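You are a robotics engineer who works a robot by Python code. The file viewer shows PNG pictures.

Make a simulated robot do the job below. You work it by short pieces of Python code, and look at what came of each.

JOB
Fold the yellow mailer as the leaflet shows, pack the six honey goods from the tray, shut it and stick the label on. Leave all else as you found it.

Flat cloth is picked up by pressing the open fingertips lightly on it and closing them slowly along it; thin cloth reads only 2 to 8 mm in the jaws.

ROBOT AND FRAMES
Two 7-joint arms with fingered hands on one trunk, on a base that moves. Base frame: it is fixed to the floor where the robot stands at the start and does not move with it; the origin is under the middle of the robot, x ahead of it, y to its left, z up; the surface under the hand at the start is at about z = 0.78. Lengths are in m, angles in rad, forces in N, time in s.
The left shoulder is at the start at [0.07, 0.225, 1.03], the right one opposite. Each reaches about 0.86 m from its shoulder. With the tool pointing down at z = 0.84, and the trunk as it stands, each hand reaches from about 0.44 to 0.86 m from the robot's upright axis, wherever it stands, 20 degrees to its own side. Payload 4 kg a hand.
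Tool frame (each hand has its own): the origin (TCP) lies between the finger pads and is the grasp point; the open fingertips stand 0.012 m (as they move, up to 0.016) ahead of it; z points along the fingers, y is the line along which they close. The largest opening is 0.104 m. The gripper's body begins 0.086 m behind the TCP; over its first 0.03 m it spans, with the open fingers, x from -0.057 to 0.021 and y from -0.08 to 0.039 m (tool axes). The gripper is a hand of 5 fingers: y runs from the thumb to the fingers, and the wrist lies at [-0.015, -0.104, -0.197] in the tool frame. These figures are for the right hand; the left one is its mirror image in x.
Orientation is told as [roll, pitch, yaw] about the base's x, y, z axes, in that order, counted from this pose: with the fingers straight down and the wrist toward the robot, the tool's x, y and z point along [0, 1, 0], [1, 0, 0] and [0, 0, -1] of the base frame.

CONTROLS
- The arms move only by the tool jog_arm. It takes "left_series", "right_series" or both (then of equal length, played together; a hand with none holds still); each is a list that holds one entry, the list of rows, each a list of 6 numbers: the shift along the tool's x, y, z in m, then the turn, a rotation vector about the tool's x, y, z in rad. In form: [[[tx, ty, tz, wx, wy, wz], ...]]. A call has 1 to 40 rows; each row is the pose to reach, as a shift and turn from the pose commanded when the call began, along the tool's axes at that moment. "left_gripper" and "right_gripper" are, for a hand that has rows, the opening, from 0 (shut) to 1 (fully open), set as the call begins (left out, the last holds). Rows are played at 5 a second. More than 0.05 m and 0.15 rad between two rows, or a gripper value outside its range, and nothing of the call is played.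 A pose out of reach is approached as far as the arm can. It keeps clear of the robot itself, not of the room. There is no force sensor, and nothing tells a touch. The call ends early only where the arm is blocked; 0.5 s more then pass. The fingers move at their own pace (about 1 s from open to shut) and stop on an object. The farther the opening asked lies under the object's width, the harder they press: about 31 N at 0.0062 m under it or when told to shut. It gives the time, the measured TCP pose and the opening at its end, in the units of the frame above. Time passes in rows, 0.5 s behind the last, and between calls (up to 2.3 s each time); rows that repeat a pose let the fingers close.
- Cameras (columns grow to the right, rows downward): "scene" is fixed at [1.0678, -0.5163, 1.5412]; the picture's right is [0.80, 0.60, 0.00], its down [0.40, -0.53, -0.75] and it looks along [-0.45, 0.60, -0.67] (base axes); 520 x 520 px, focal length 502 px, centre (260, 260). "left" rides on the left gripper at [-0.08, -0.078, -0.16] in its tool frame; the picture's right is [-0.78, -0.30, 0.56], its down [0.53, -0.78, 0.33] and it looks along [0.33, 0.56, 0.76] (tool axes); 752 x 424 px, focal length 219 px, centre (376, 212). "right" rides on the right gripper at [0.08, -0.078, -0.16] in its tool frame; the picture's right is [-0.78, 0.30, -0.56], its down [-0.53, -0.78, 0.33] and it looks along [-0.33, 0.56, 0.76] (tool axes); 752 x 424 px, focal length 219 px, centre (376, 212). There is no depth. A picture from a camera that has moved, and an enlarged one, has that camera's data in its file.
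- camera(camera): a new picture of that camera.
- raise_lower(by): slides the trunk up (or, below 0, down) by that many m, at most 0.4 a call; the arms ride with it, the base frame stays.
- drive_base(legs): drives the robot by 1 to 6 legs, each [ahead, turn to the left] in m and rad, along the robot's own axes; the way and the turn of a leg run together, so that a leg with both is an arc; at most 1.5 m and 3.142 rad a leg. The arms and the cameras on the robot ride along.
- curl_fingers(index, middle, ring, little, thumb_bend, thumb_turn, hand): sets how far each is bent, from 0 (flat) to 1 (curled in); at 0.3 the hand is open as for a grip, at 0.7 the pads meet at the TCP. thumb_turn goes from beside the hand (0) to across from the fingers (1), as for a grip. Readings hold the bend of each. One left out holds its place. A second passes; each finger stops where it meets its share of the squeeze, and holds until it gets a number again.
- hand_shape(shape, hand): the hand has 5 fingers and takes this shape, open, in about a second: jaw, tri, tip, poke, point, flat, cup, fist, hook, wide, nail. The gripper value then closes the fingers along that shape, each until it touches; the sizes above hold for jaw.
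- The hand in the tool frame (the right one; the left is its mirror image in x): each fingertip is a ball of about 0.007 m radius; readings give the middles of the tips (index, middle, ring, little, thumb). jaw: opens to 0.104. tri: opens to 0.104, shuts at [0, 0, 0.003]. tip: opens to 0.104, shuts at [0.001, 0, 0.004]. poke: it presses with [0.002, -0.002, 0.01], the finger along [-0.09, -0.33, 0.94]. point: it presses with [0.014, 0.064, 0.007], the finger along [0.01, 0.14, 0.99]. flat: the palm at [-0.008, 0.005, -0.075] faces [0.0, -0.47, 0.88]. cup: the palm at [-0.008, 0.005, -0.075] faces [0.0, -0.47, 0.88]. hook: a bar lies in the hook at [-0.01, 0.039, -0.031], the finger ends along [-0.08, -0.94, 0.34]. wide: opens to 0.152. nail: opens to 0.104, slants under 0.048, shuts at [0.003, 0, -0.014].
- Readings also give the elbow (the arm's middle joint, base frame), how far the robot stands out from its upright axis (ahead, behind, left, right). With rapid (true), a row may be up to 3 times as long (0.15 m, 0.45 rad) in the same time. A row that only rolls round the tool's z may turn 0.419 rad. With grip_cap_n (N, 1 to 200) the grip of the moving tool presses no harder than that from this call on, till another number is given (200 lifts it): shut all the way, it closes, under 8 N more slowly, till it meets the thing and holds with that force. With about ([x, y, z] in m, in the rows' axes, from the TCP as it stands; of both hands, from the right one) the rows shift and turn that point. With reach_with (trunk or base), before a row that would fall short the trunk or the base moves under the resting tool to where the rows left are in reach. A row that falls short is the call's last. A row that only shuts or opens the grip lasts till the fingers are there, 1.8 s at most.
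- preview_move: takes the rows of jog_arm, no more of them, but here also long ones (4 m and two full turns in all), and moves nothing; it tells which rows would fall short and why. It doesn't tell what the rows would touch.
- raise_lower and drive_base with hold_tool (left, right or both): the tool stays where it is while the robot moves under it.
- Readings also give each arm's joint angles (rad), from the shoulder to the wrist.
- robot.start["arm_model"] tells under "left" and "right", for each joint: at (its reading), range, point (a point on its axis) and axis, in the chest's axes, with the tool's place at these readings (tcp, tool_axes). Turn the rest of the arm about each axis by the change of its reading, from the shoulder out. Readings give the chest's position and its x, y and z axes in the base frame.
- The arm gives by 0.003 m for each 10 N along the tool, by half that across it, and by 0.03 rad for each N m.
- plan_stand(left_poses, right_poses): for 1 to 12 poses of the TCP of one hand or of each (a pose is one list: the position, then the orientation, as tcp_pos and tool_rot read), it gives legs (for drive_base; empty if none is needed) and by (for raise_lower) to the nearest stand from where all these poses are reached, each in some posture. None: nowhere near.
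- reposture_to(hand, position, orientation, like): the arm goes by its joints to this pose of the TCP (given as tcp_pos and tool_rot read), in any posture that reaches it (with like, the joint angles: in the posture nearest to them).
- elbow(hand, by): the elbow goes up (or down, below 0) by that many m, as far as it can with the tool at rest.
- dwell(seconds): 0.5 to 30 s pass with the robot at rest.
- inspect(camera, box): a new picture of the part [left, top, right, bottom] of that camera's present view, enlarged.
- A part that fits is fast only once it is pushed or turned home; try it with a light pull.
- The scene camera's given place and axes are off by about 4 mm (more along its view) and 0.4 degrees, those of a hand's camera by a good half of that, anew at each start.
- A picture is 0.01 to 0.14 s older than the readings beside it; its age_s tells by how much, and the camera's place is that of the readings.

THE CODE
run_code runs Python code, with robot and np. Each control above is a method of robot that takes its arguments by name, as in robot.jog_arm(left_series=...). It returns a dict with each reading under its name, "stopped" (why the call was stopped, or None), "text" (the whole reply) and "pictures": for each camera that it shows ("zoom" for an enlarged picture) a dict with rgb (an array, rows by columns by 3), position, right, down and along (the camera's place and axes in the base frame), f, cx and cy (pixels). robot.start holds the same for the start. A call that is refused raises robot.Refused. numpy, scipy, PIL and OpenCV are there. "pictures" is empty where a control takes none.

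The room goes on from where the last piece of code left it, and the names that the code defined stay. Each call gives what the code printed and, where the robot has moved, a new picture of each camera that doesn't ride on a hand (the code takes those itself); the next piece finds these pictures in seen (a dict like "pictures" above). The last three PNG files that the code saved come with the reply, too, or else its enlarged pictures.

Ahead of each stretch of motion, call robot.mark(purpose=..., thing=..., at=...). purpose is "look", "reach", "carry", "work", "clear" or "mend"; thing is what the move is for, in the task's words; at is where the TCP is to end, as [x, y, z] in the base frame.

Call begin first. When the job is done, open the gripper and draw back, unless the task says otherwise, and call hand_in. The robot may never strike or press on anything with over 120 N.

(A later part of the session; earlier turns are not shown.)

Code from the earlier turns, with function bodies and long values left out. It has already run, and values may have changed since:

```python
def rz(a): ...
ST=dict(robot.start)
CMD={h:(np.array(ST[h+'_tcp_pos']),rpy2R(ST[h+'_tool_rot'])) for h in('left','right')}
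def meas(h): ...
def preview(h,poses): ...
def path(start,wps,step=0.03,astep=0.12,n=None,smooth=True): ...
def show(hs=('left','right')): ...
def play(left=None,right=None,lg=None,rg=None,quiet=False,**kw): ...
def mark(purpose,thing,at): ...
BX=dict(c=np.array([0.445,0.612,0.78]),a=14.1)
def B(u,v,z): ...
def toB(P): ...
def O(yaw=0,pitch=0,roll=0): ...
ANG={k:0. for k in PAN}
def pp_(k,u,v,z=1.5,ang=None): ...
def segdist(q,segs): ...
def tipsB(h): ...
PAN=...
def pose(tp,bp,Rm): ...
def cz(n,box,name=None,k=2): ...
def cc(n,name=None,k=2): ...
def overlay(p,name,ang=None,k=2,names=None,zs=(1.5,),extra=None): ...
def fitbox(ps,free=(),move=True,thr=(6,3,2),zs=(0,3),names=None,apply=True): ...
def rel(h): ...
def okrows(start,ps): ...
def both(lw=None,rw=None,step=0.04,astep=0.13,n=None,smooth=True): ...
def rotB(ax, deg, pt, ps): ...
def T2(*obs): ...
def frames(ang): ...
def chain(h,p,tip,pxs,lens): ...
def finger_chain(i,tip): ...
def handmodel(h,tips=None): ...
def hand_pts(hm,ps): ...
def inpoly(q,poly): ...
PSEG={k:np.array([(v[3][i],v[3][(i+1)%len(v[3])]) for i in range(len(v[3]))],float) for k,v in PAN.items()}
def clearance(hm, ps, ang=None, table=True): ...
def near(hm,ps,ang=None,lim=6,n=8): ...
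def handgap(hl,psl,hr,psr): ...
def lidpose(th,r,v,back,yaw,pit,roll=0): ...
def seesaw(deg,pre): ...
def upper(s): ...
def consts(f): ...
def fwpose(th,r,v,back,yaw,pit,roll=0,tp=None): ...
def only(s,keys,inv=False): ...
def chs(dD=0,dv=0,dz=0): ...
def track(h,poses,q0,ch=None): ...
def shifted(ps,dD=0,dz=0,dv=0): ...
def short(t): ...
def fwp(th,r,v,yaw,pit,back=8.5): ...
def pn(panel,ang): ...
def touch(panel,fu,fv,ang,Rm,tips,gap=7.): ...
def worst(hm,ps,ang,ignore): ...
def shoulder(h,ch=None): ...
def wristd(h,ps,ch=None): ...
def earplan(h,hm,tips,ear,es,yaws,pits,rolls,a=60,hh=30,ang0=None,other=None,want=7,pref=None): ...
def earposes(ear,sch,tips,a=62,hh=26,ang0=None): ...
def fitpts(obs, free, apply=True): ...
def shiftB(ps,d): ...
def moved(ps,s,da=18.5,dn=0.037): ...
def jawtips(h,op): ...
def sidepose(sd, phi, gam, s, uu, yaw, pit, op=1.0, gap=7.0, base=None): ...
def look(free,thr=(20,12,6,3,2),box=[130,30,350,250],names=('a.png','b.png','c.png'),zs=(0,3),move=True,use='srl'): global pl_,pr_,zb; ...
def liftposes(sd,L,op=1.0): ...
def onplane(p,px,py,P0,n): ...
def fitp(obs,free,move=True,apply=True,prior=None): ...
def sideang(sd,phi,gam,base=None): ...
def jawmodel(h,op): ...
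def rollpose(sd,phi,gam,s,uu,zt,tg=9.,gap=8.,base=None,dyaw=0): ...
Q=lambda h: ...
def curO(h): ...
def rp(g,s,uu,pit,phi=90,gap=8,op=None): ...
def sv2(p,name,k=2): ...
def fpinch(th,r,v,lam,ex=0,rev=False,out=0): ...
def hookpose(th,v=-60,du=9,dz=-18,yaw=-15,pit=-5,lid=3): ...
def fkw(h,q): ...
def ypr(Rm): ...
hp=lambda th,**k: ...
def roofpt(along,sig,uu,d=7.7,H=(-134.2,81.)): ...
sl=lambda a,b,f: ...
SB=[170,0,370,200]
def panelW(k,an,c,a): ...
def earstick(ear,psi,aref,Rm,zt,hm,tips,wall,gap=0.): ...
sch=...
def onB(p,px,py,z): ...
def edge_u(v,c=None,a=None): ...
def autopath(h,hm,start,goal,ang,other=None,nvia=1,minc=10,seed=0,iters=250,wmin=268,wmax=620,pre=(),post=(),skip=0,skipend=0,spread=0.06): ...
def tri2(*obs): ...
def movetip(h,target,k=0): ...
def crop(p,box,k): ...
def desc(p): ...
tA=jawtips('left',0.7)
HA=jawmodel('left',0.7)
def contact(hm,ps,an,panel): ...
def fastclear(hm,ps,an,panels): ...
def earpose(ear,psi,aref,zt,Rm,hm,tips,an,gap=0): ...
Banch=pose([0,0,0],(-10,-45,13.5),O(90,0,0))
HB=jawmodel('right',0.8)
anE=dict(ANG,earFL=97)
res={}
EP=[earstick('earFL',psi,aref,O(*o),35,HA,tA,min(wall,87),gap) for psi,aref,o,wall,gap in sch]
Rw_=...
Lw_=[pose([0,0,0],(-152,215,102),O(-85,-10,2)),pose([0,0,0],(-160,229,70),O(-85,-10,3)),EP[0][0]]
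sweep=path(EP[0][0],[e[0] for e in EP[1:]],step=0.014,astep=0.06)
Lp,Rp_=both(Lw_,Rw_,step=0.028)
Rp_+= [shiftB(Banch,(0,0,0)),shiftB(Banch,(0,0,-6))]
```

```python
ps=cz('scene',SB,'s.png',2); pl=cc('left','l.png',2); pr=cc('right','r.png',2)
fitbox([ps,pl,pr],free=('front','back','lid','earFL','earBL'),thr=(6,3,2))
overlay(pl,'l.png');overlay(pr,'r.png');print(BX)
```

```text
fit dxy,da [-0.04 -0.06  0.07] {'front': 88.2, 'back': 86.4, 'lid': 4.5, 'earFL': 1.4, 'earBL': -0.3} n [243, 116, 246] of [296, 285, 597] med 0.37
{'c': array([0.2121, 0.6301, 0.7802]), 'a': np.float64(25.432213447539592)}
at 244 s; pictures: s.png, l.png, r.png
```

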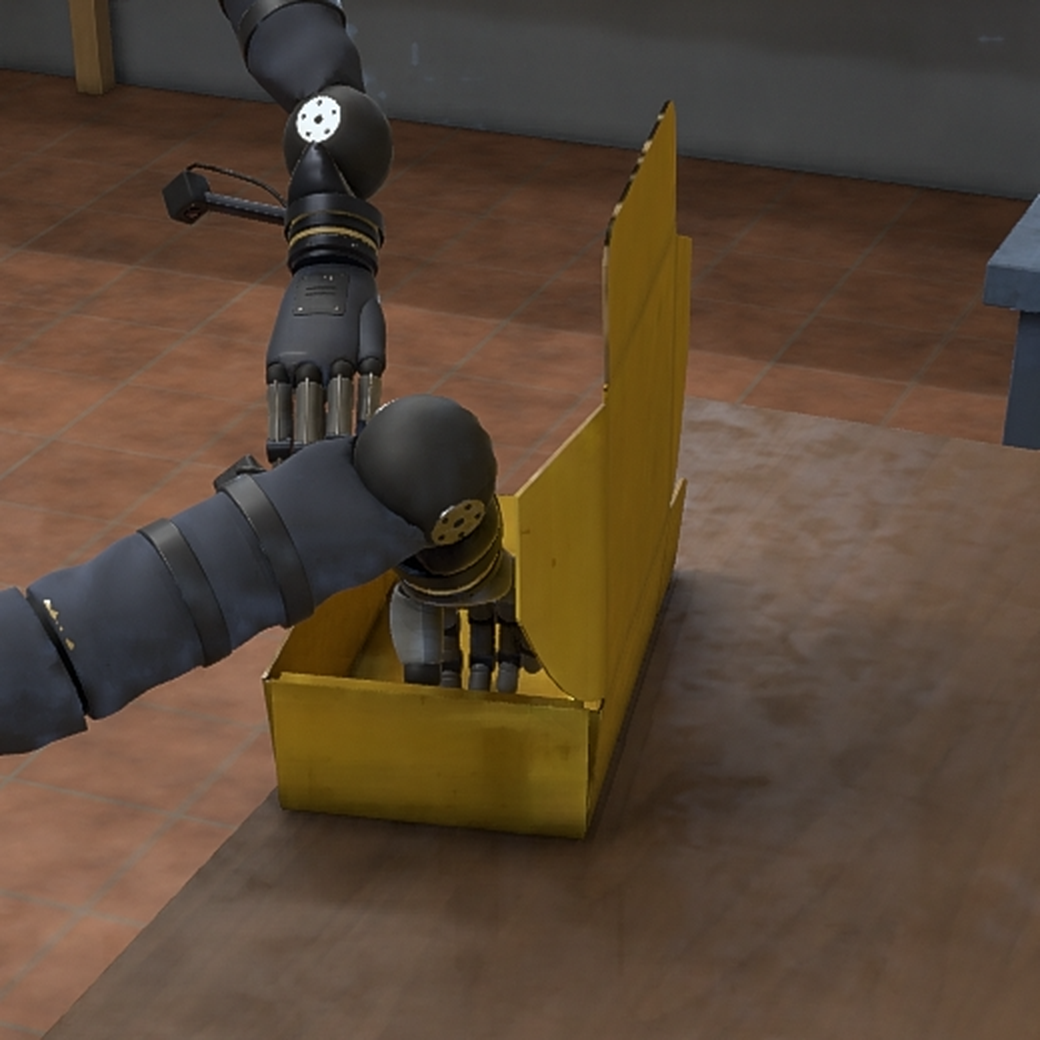

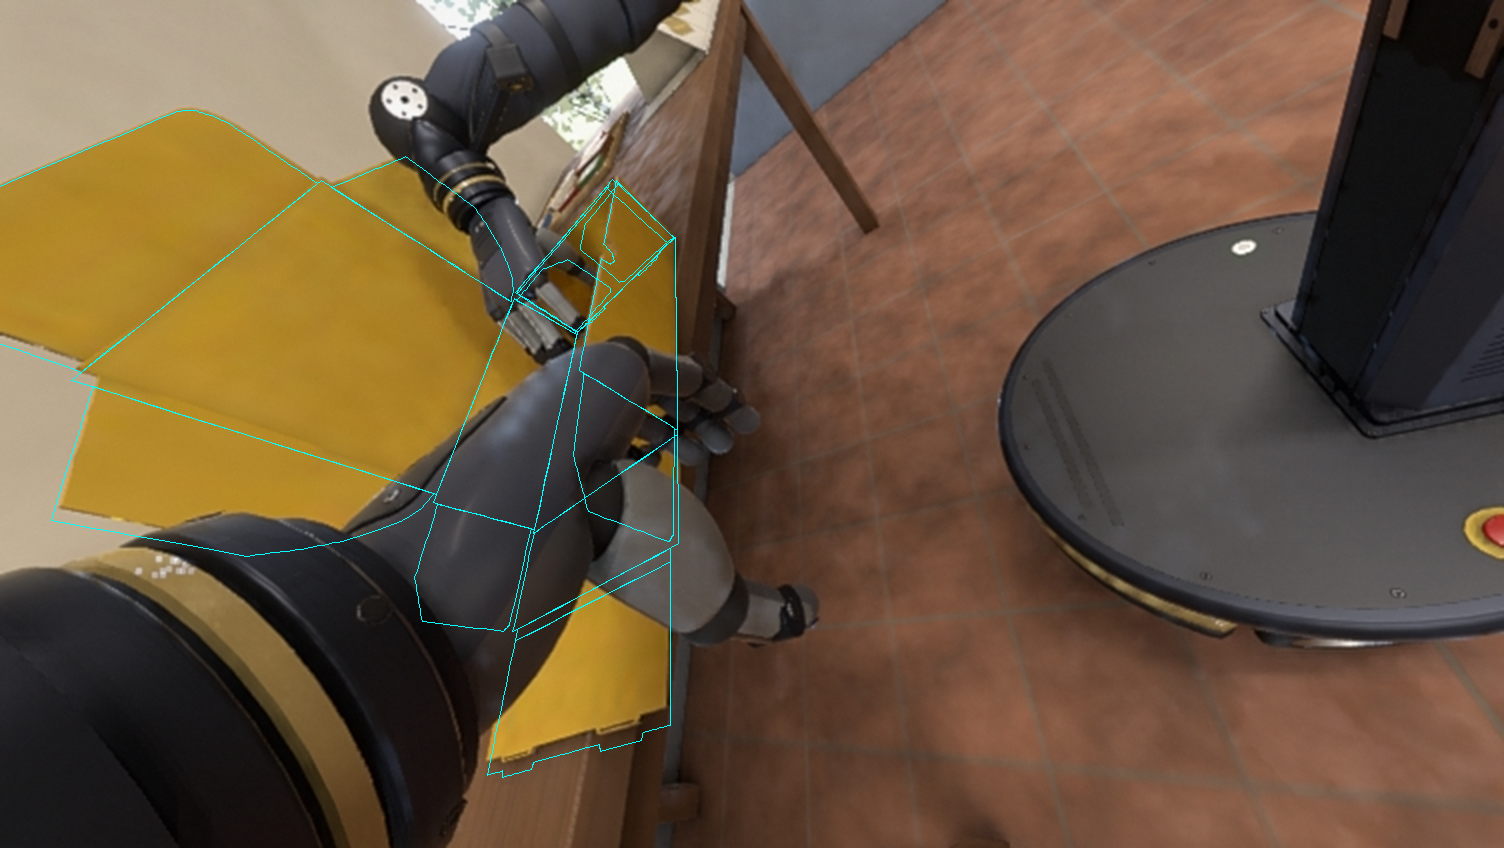

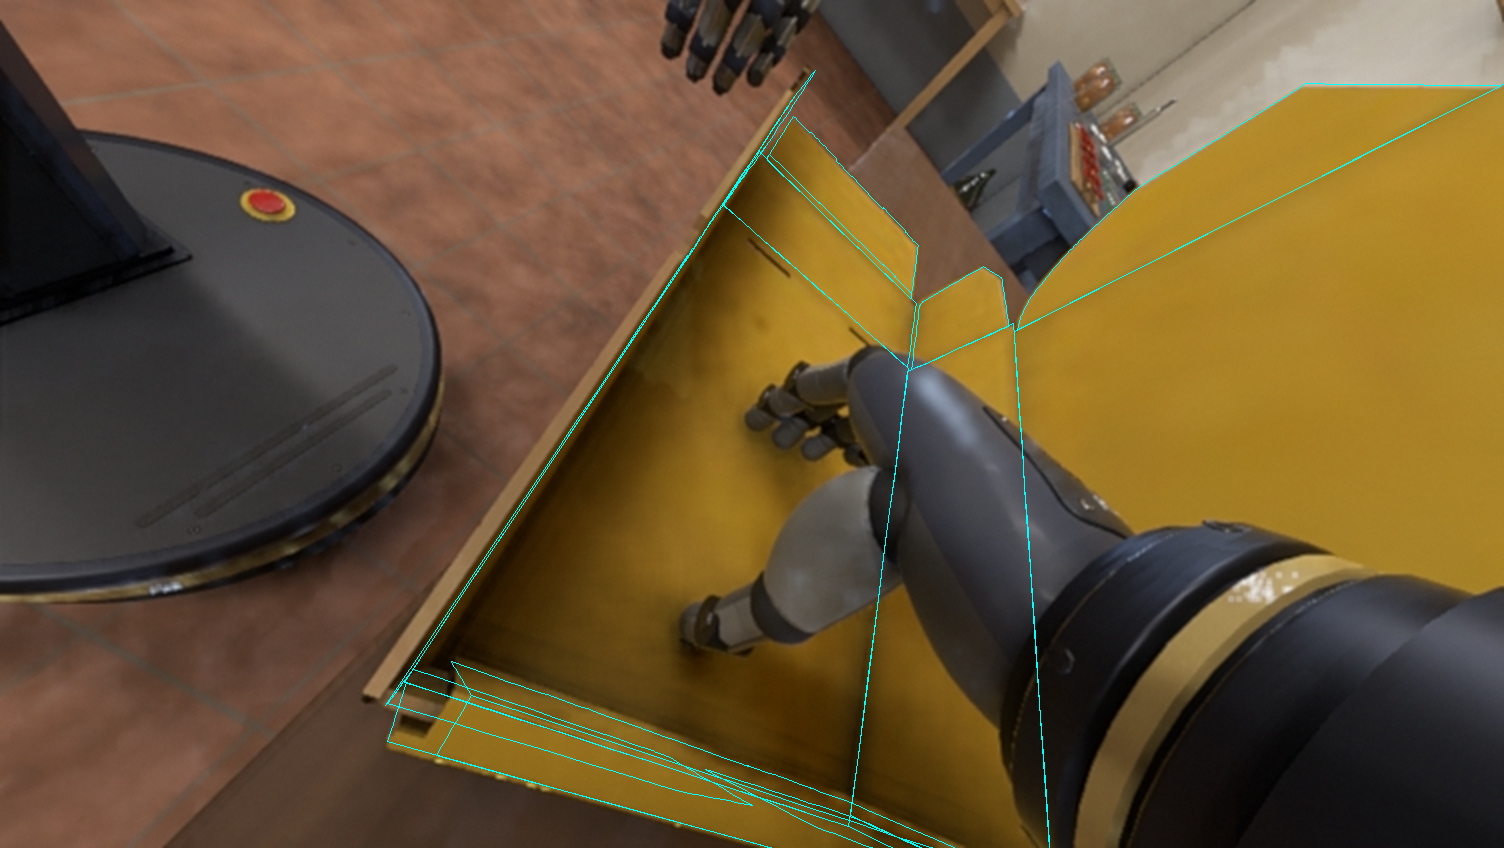

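```python
ANG['front']=86.5
sweep=path(CMD['left'],[e[0] for e in EP[1:]],step=0.014,astep=0.06)
mark('work','yellow mailer: fold the front left ear in',sweep[-1][0])
r=play(left=sweep)
print(tipsB('left').round(1))
```

```text
left tcp [0.1159 0.716  0.8169] rpy [ -5.4  -4.8 -74.3] err mm [ 0.2 -1.  -1.5] deg [0.1 0.4 0.4] gap 0.0738 q [ 0.87  1.02 -1.1   1.88  1.82 -1.1  -0.9 ]
[[-62.9  76.5  35.4]
 [-47.1  72.6  35.5]
 [-31.   70.1  37. ]
 [-14.2  66.8  49.9]
 [-43.2 162.   30.6]]
at 248 s; pictures: scene
```

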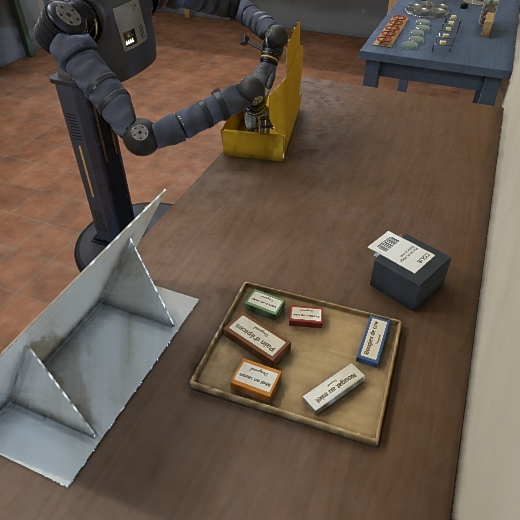

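```python
ps=cz('scene',SB,'s.png',2); pl=cc('left','l.png',2); pr=cc('right','r.png',2)
ANG['earFL']=158
overlay(pl,'l.png');overlay(pr,'r.png');pz=cz('right',[280,40,440,190],'z1.png',2)
```

```text
at 248 s; pictures: l.png, r.png, z1.png
```

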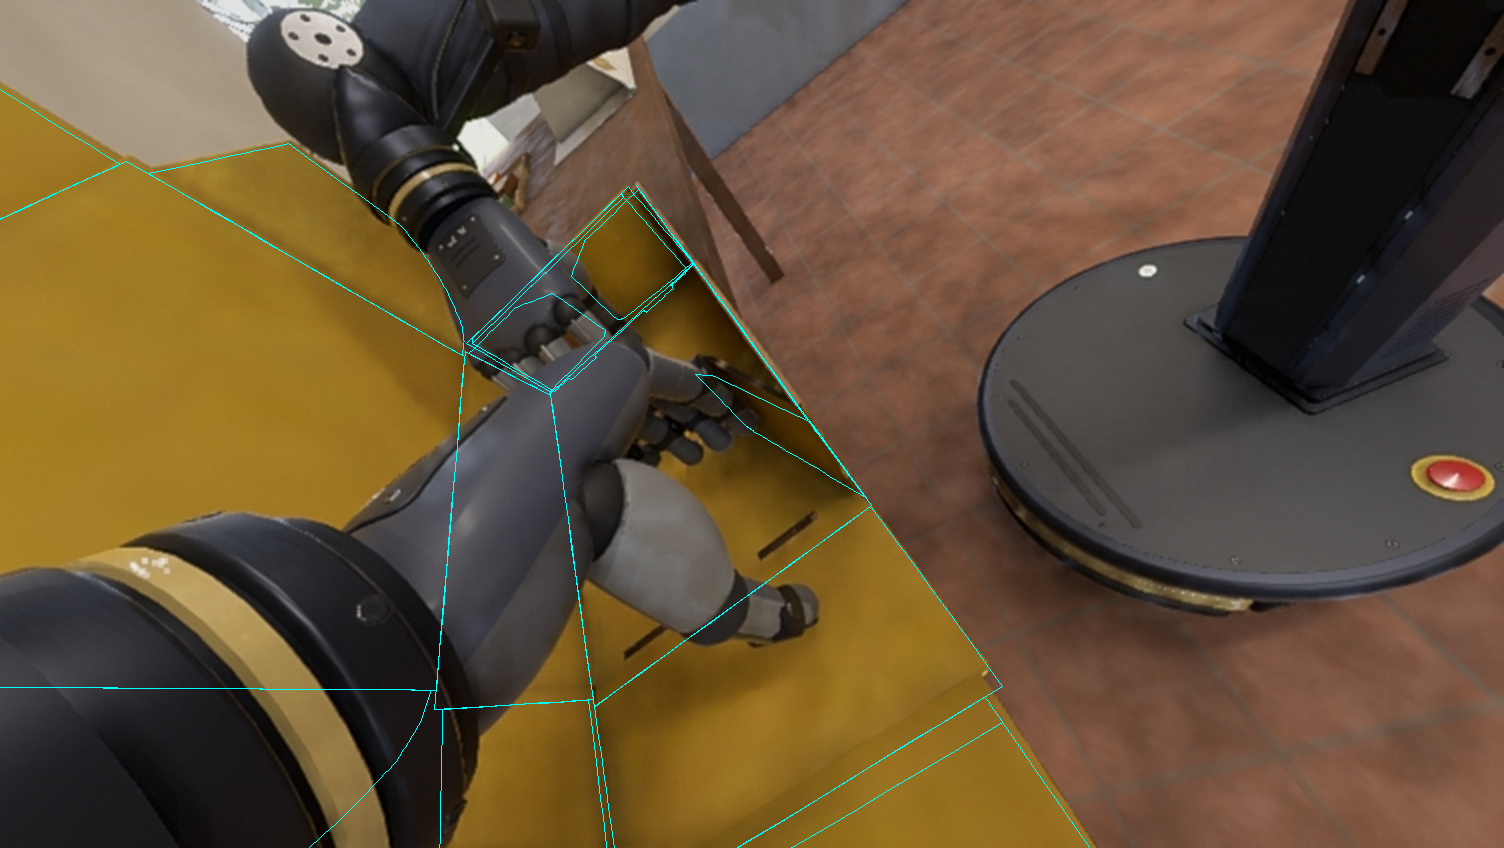

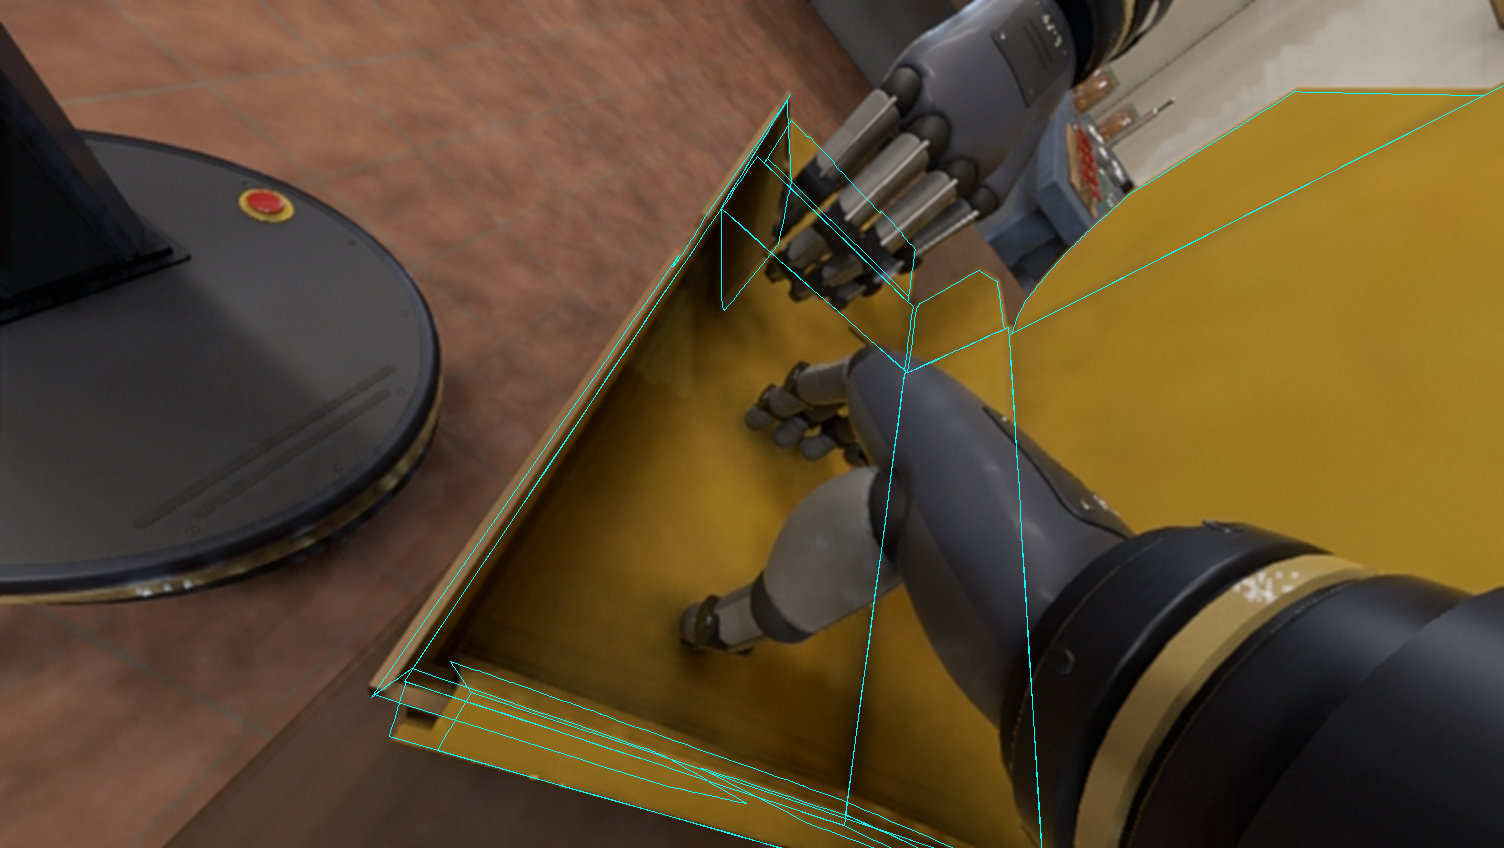

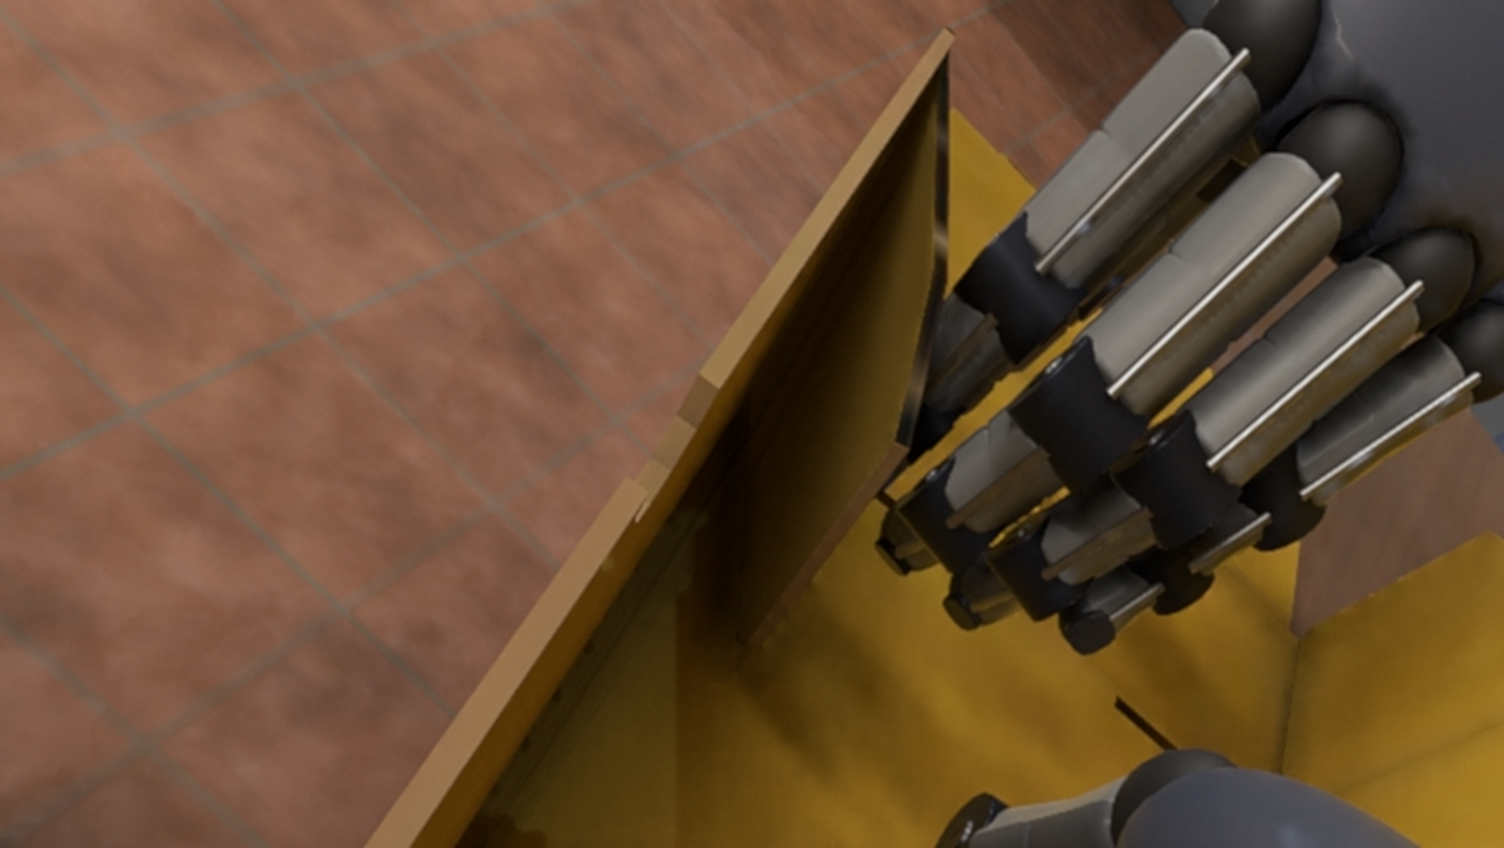

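```python
anE=dict(ANG,earFL=96)
schB=[(0,62,42,(-72,-10,0),12),(0,62,42,(-72,-10,0),0),(30,62,42,(-72,-10,0),0),(60,64,42,(-72,-10,0),0),(90,72,42,(-72,-10,0),0),(120,74,42,(-72,-10,0),0),(140,74,40,(-74,-10,0),0),(160,74,36,(-78,-9,0),0)]
EB=[]
for psi,aref,zt,o,gap in schB:
    p,an=earpose('earBL',psi,aref,zt,O(*o),HA,tA,anE,gap);EB.append(p)
    c=contact(HA,p,an,'earBL')
    print(psi,desc(p),round(wristd('left',p)),c[0],'lever',round(c[2][1]-131),'z',round(c[2][0]-88),round(c[3]),near(HA,p,an,lim=14,n=6),handgap(HA,p,HB,meas('right')))
rel=[EP[7][0],EP[6][0],shiftB(EP[5][0],(4,4,2)),pose([0,0,0],(-20,235,42),O(-82,-8,0)),pose([0,0,0],(40,280,42),O(-75,-10,0)),pose([0,0,0],(95,280,42),O(-72,-10,0)),EB[0]]
Lp=path(CMD['left'],rel,step=0.028,astep=0.1)
for i,p in enumerate(Lp): print(i,desc(p),near(HA,p,anE,lim=12,n=3))
sweepB=path(EB[0],EB[1:],step=0.014,astep=0.06)
print(len(Lp),len(sweepB),short(preview('left',Lp+sweepB)))
```

```text
0 ([109.0, 236.0, 37.0], [-72.0, -10.0, 0.0]) 504 indexM lever 63 z 76 9 indexM-earBL:12o (185, 'indexM', 'littleM')
0 ([96.0, 236.0, 38.0], [-72.0, -10.0, 0.0]) 493 indexM lever 61 z 68 1 indexM-earBL:-0o indexD-earBL:2o indexP-earBL:8o (181, 'indexM', 'littleM')
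30 ([63.0, 234.0, 40.0], [-72.0, -10.0, 0.0]) 461 indexM lever 63 z 68 2 indexM-earBL:0o indexD-earBL:1o indexP-earBL:10o (170, 'indexM', 'ringP')
60 ([33.0, 216.0, 42.0], [-72.0, -10.0, 0.0]) 429 indexM lever 65 z 59 0 indexM-earBL:0o indexD-earBL:0o middleM-earBL:9o middleD-earBL:9o indexP-earBL:12o littleP-dustL:14i (146, 'indexM', 'ringP')
90 ([11.0, 185.0, 43.0], [-72.0, -10.0, 0.0]) 400 middleM lever 56 z 69 0 middleM-earBL:-0o middleD-earBL:0o indexM-earBL:0o indexD-earBL:0o ringM-earBL:7o ringD-earBL:7o (111, 'indexM', 'middleP')
120 ([8.0, 156.0, 43.0], [-72.0, -10.0, 0.0]) 393 ringM lever 43 z 64 0 ringM-earBL:-0o ringD-earBL:-0o middleM-earBL:2o middleD-earBL:2o littleM-earBL:5o littleD-earBL:5o (82, 'indexM', 'middleP')
140 ([11.0, 139.0, 41.0], [-74.0, -10.0, 0.0]) 399 littleD lever 33 z 70 0 littleD-earBL:-0o littleM-earBL:0o ringM-earBL:2o ringD-earBL:2o middleM-earBL:10o middleD-earBL:10o (65, 'indexM', 'middleP')
160 ([15.0, 122.0, 38.0], [-78.0, -9.0, 0.0]) 411 littleM lever 50 z 74 3 littleM-earBL:0o littleD-earBL:0o ringM-earBL:9o ringD-earBL:9o (48, 'indexM', 'middleP')
0 ([-35.0, 139.0, 38.0], [-96.0, -5.0, -3.0]) 
1 ([-40.0, 164.0, 36.0], [-92.0, -5.0, 0.0]) ringD-earFL:-5i middleD-earFL:-4i indexM-earFL:-4i
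2 ([-49.0, 189.0, 35.0], [-88.0, -5.0, -0.0]) middleM-earFL:0o middleP-earFL:1o middleD-earFL:2o
3 ([-37.0, 210.0, 38.0], [-85.0, -6.0, 0.0]) 
4 ([-22.0, 232.0, 42.0], [-82.0, -8.0, 0.0]) 
5 ([-5.0, 252.0, 42.0], [-80.0, -9.0, 0.0]) 
6 ([17.0, 269.0, 42.0], [-78.0, -9.0, 0.0]) 
7 ([39.0, 280.0, 42.0], [-75.0, -10.0, 0.0]) 
8 ([65.0, 284.0, 42.0], [-74.0, -10.0, 0.0]) 
9 ([91.0, 281.0, 42.0], [-72.0, -10.0, 0.0]) 
10 ([105.0, 266.0, 41.0], [-72.0, -10.0, 0.0]) 
11 ([109.0, 236.0, 37.0], [-72.0, -10.0, 0.0]) indexM-earBL:12o
12 14 every row is in reach
at 248 s; pictures: scene
```

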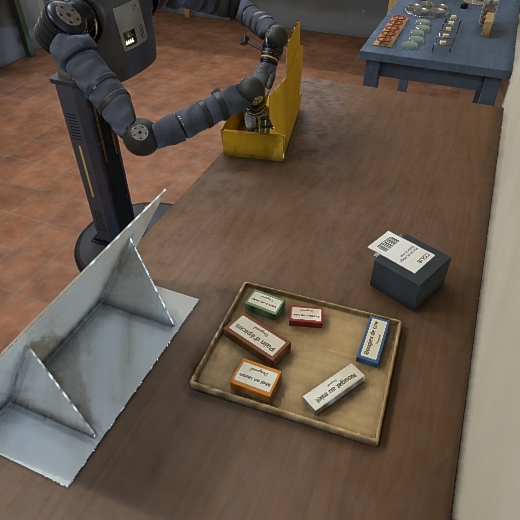

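```python
schB=[(0,62,40,(-72,-10,0),12),(0,62,40,(-72,-10,0),0),(30,62,40,(-72,-10,0),0),(60,64,40,(-72,-10,0),0),(90,73,38,(-72,-10,0),0),(120,84,34,(-72,-9,0),0),(140,94,30,(-74,-8,0),0),(160,88,28,(-78,-8,0),0)]
def mkEB():
    EB=[]
    for psi,aref,zt,o,gap in schB:
        p,an=earpose('earBL',psi,aref,zt,O(*o),HA,tA,anE,gap);EB.append(p)
        c=contact(HA,p,an,'earBL')
        print(psi,desc(p),c[0],'lever',round(c[2][1]-131),'z',round(c[2][0]-88),round(c[3]),near(HA,p,an,lim=12,n=12).replace('-earBL',''),handgap(HA,p,HB,meas('right'))[0])
    return EB
EB=mkEB()
rel[-1]=EB[0]
Lp=path(CMD['left'],rel,step=0.026,astep=0.1)
mark('reach','yellow mailer: back left ear',Lp[-1][0])
r=play(left=Lp)
```

```text
0 ([109.0, 236.0, 35.0], [-72.0, -10.0, 0.0]) indexM lever 63 z 74 7  185
0 ([96.0, 236.0, 36.0], [-72.0, -10.0, 0.0]) indexM lever 61 z 66 0 indexM:0o indexD:2o indexP:6o 181
30 ([63.0, 234.0, 38.0], [-72.0, -10.0, 0.0]) indexM lever 63 z 66 0 indexM:-0o indexD:1o indexP:8o 170
60 ([33.0, 216.0, 40.0], [-72.0, -10.0, 0.0]) indexM lever 67 z 66 1 indexM:0o indexD:0o middleM:9o middleD:9o indexP:11o 146
90 ([10.0, 185.0, 39.0], [-72.0, -10.0, 0.0]) middleM lever 57 z 65 0 middleM:0o middleD:0o indexM:0o indexD:0o ringM:7o ringD:7o middleP:8o 111
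120 ([-1.0, 151.0, 37.0], [-72.0, -9.0, 0.0]) ringM lever 53 z 56 0 ringM:-0o ringD:-0o littleM:2o littleD:2o middleM:2o middleD:2o ringP:8o middleP:11o indexM-earFL:12i 75
140 ([-5.0, 126.0, 34.0], [-74.0, -8.0, 0.0]) littleM lever 55 z 67 0 littleM:-0o littleD:-0o ringM:4o ringD:4o littleP:12o ringP:12o 50
160 ([9.0, 109.0, 31.0], [-78.0, -8.0, 0.0]) littleM lever 64 z 66 0 littleM:-0o littleD:-0o ringM:10o ringD:10o littleP:11o 34
left tcp [0.2084 0.8912 0.8136] rpy [ -0.3 -10.1 -46.2] err mm [-1.1  1.2 -1.7] deg [-0.3  0.1  0.3] gap 0.0709 q [ 0.86  1.09 -1.01  1.45  1.98 -0.94 -1.05]
at 251 s; pictures: scene
```

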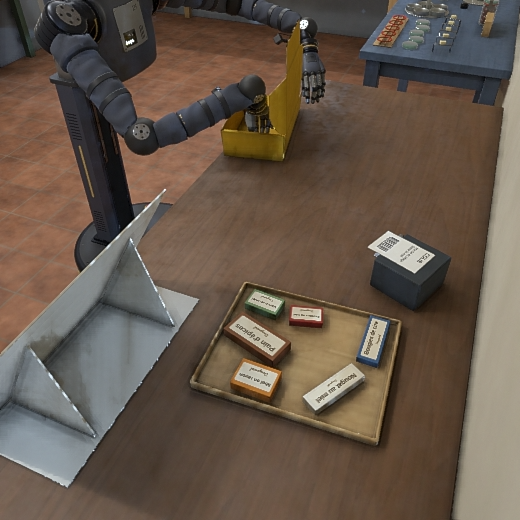

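```python
ps=cz('scene',SB,'s.png',2); pl=cc('left','l.png',2); pr=cc('right','r.png',2)
ANG['earFL']=95
overlay(pl,'l.png');overlay(pr,'r.png');pz=cz('right',[340,30,530,200],'z1.png',2)
```

```text
at 251 s; pictures: l.png, r.png, z1.png
```

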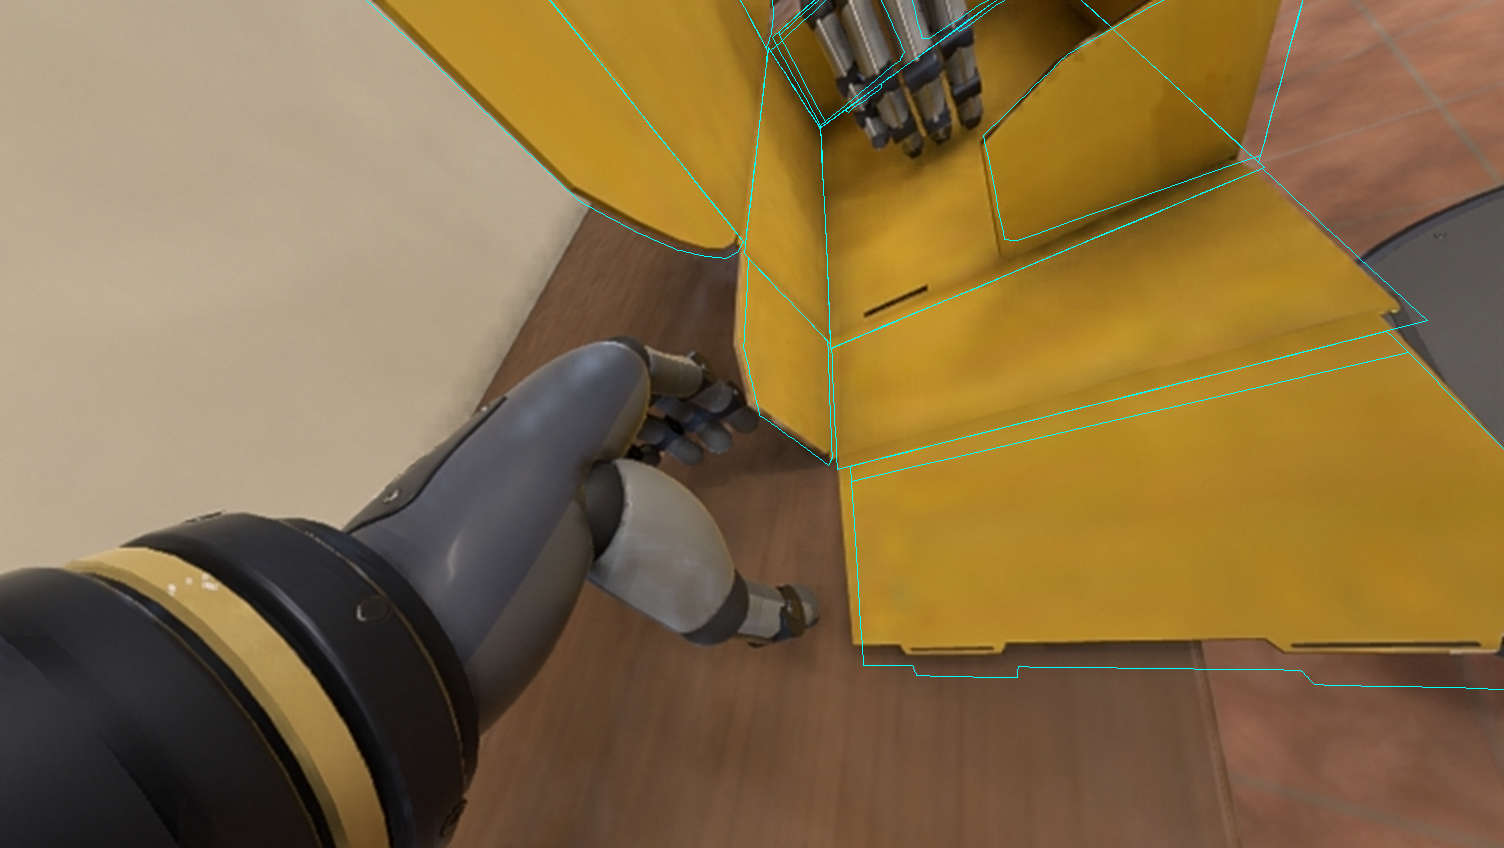

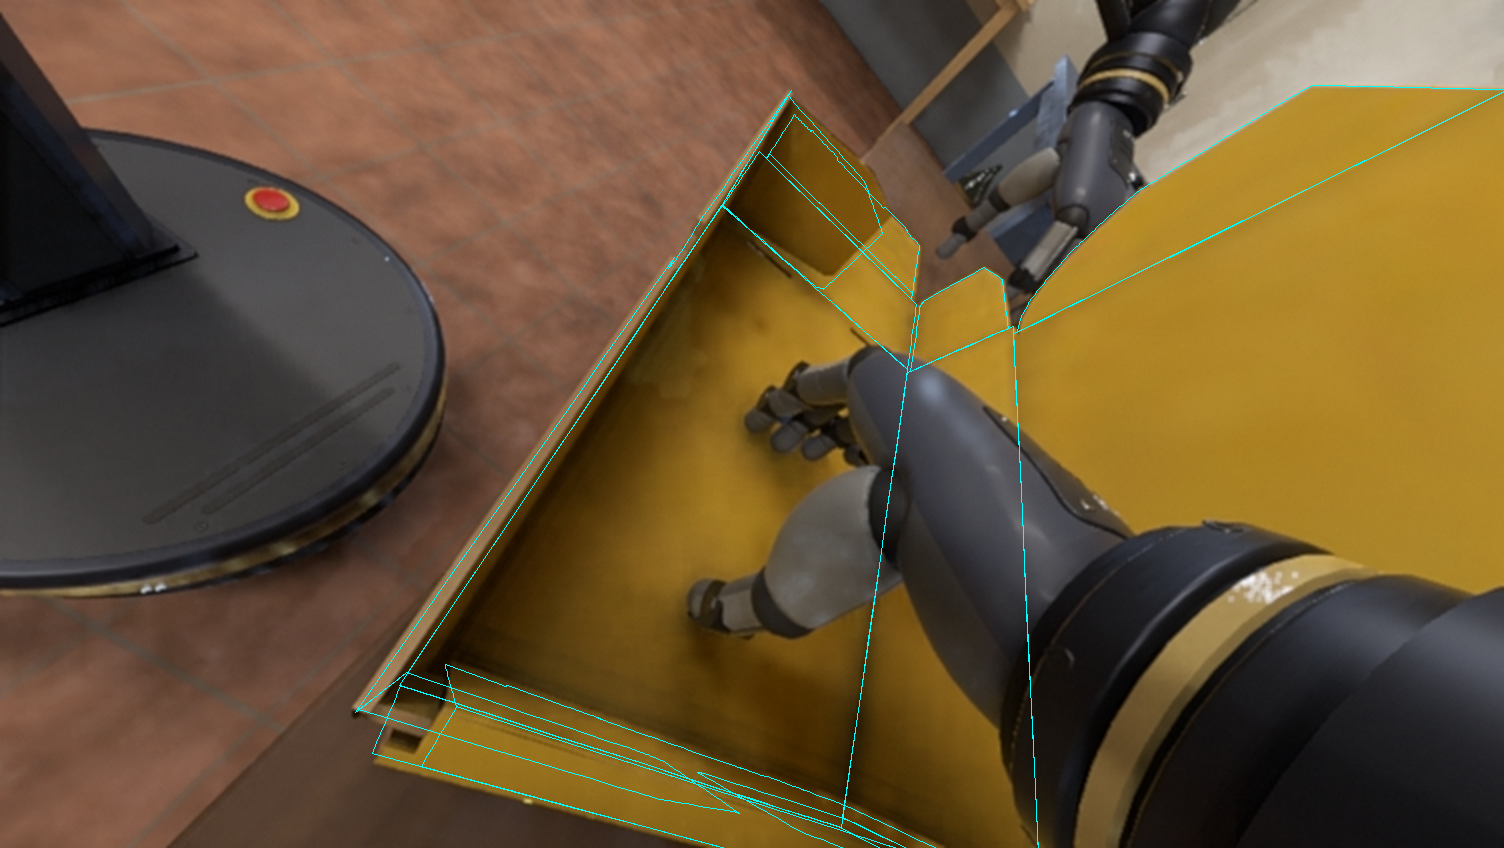

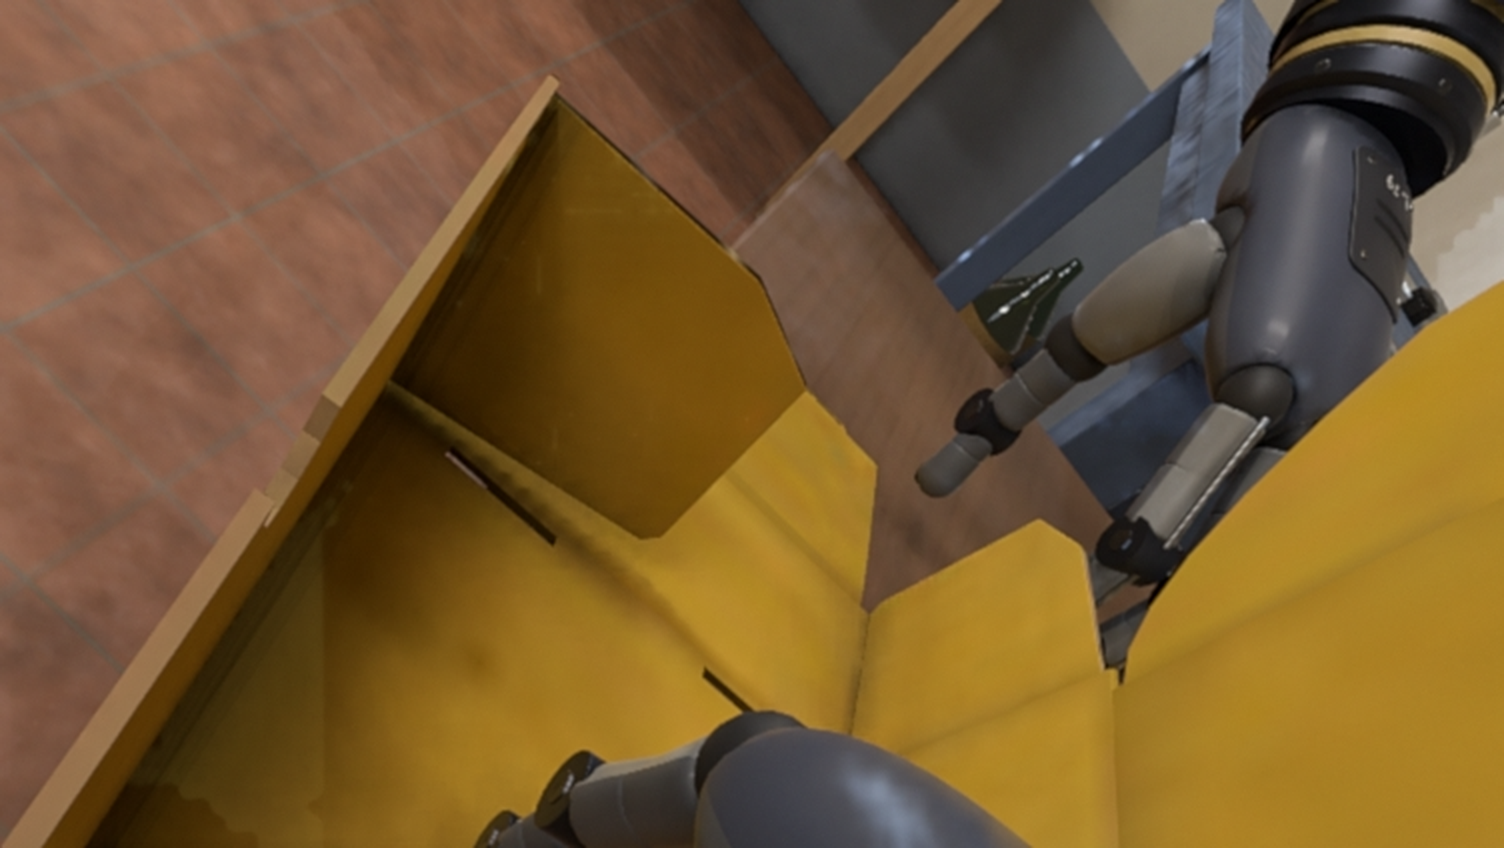

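```python
print(tipsB('right').round(1),ST['right_bend'])
ANG['earFL']=88
BXr=dict(c=BX['c'].copy(),a=BX['a'])
obs=[(pl,'inL',80,295,3,852,643),(pl,'outL',-87,212,3,1398,309),(pl,'outL',87,212,3,838,461),(pl,'base',88,134,3,831,343),(pl,'inL',30,295,3,1006,643),(pl,'inL',-30,295,3,1267,638),(pl,'base',-88,134,3,1243,155)]
fitp(obs,())
print(BX,(BX['c']-BXr['c'])@rz(BX['a'])*1000)
fitbox([pl,pr],free=('earFL','earBL','back','front'),move=False,thr=(6,3))
overlay(pl,'l.png')
print(toB(onplane(pl,865,315,B(0,0,3),np.array([0,0,1.]))),toB(onplane(pl,927,288,B(0,0,3),np.array([0,0,1.]))))
```

```text
[[-16.4   4.5  10.6]
 [  1.    2.5  11.4]
 [ 17.2   6.2  15.4]
 [ 32.2   7.5  30.1]
 [-10.1 -83.5  10.3]] [0.39, 0.41, 0.38, 0.38, 0.42, 0.99]
[ 4.7 -5.  -0.1] {} [[1.4, 1.1], [-0.7, -1.3], [-3.1, -2.1], [-3.2, -1.9], [-1.2, 0.3], [1.8, 0.6], [1.3, 1.1]]
{'c': array([0.2168, 0.6251, 0.7802]), 'a': np.float64(25.377386497790106)} [ 2.1096 -6.5551  0.    ]
fit dxy,da [0. 0. 0.] {'earFL': 88.6, 'earBL': -1.3, 'back': 87.3, 'front': 87.1} n [310, 160] of [465, 628] med 0.48
[ 62.883  128.2137   3.    ] [ 28.5018 128.4847   3.    ]
at 251 s; pictures: l.png
```

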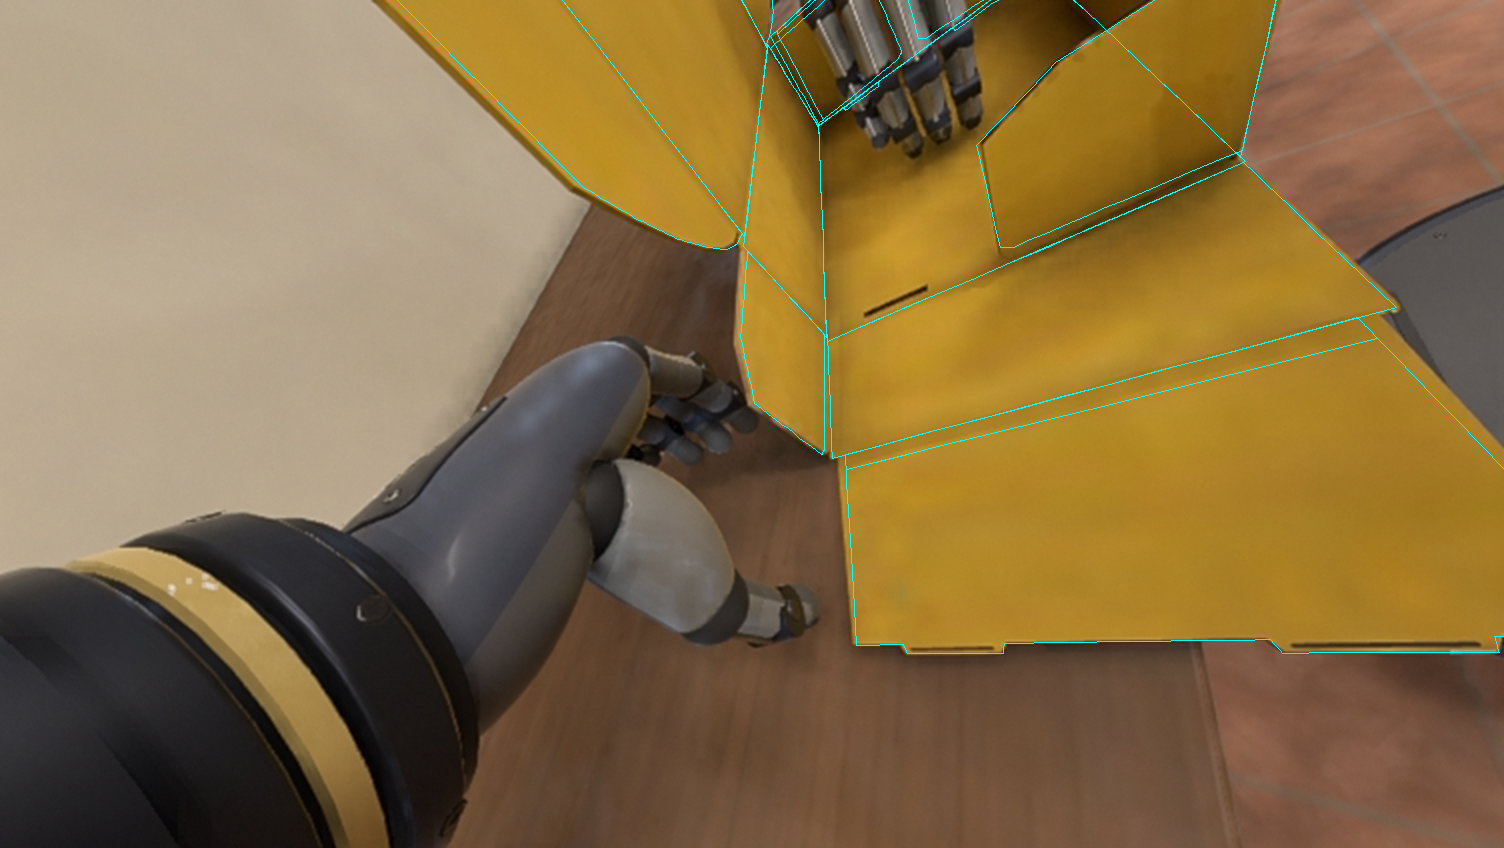

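```python
BXl=dict(c=BX['c'].copy(),a=BX['a'])
def useL(): BX.update(c=BXl['c'].copy(),a=BXl['a'])
def useR(): BX.update(c=BXr['c'].copy(),a=BXr['a'])
ANG['earBL']=0; anE=dict(ANG,back=86.5)
schB[-1]=(164,86,28,(-79,-8,0),0)
EB=mkEB()
sweepB=path(CMD['left'],EB[1:],step=0.014,astep=0.06)
t=short(preview('left',sweepB));print(len(sweepB),t)
if t.startswith('every'):
    mark('work','yellow mailer: fold the back left ear in',sweepB[-1][0])
    r=play(left=sweepB);show(('right',))
```

```text
0 ([109.0, 236.0, 35.0], [-72.0, -10.0, 0.0]) indexM lever 63 z 74 7  178
0 ([96.0, 236.0, 36.0], [-72.0, -10.0, 0.0]) indexM lever 61 z 66 0 indexM:0o indexD:2o indexP:6o 172
30 ([63.0, 234.0, 38.0], [-72.0, -10.0, 0.0]) indexM lever 63 z 66 0 indexM:-0o indexD:1o indexP:8o 161
60 ([33.0, 216.0, 40.0], [-72.0, -10.0, 0.0]) indexM lever 67 z 66 1 indexM:0o indexD:0o middleM:9o middleD:9o indexP:11o 137
90 ([10.0, 185.0, 39.0], [-72.0, -10.0, 0.0]) middleM lever 57 z 65 0 middleM:0o middleD:0o indexM:0o indexD:0o ringM:7o ringD:7o middleP:8o 102
120 ([-1.0, 151.0, 37.0], [-72.0, -9.0, 0.0]) ringM lever 53 z 56 0 ringM:0o ringD:0o littleM:2o littleD:2o middleM:2o middleD:2o ringP:8o middleP:11o 66
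140 ([-5.0, 126.0, 34.0], [-74.0, -8.0, 0.0]) littleM lever 55 z 67 0 littleM:0o littleD:0o ringM:4o ringD:4o littleP:12o ringP:12o 40
164 ([13.0, 106.0, 31.0], [-79.0, -8.0, -0.0]) littleM lever 66 z 65 1 littleM:0o littleD:0o ringM:11o ringD:11o littleP:11o thumbD-earFL:12o 24
15 every row is in reach
left tcp [0.1833 0.7266 0.809 ] rpy [ -0.2  -7.9 -53.4] err mm [ 0.1 -0.2 -2.1] deg [-0.   0.2  0.2] gap 0.0704 q [ 0.89  1.01 -1.15  1.86  1.59 -0.81 -0.58]
right tcp [0.2203 0.5861 0.7927] rpy [ -0.3  -0.2 115.2] err mm [-2.1  0.9  5. ] deg [ 0.4 -0.2 -0.2] gap 0.0813 q [ 0.82  0.27 -0.88  1.49 -1.85  1.42  2.26]
at 255 s; pictures: scene
```

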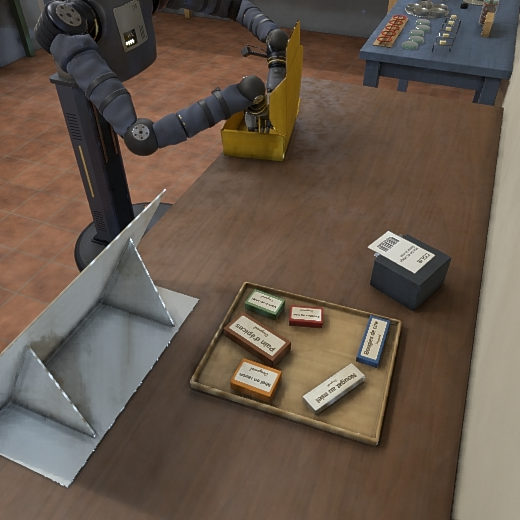

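```python
ps=cz('scene',SB,'s.png',2); pl=cc('left','l.png',2); pr=cc('right','r.png',2)
ANG['earBL']=162
overlay(pl,'l.png');useR();overlay(pr,'r.png');useL();sv2(ps,'s.png')
```

```text
at 255 s; pictures: l.png, r.png, s.png
```

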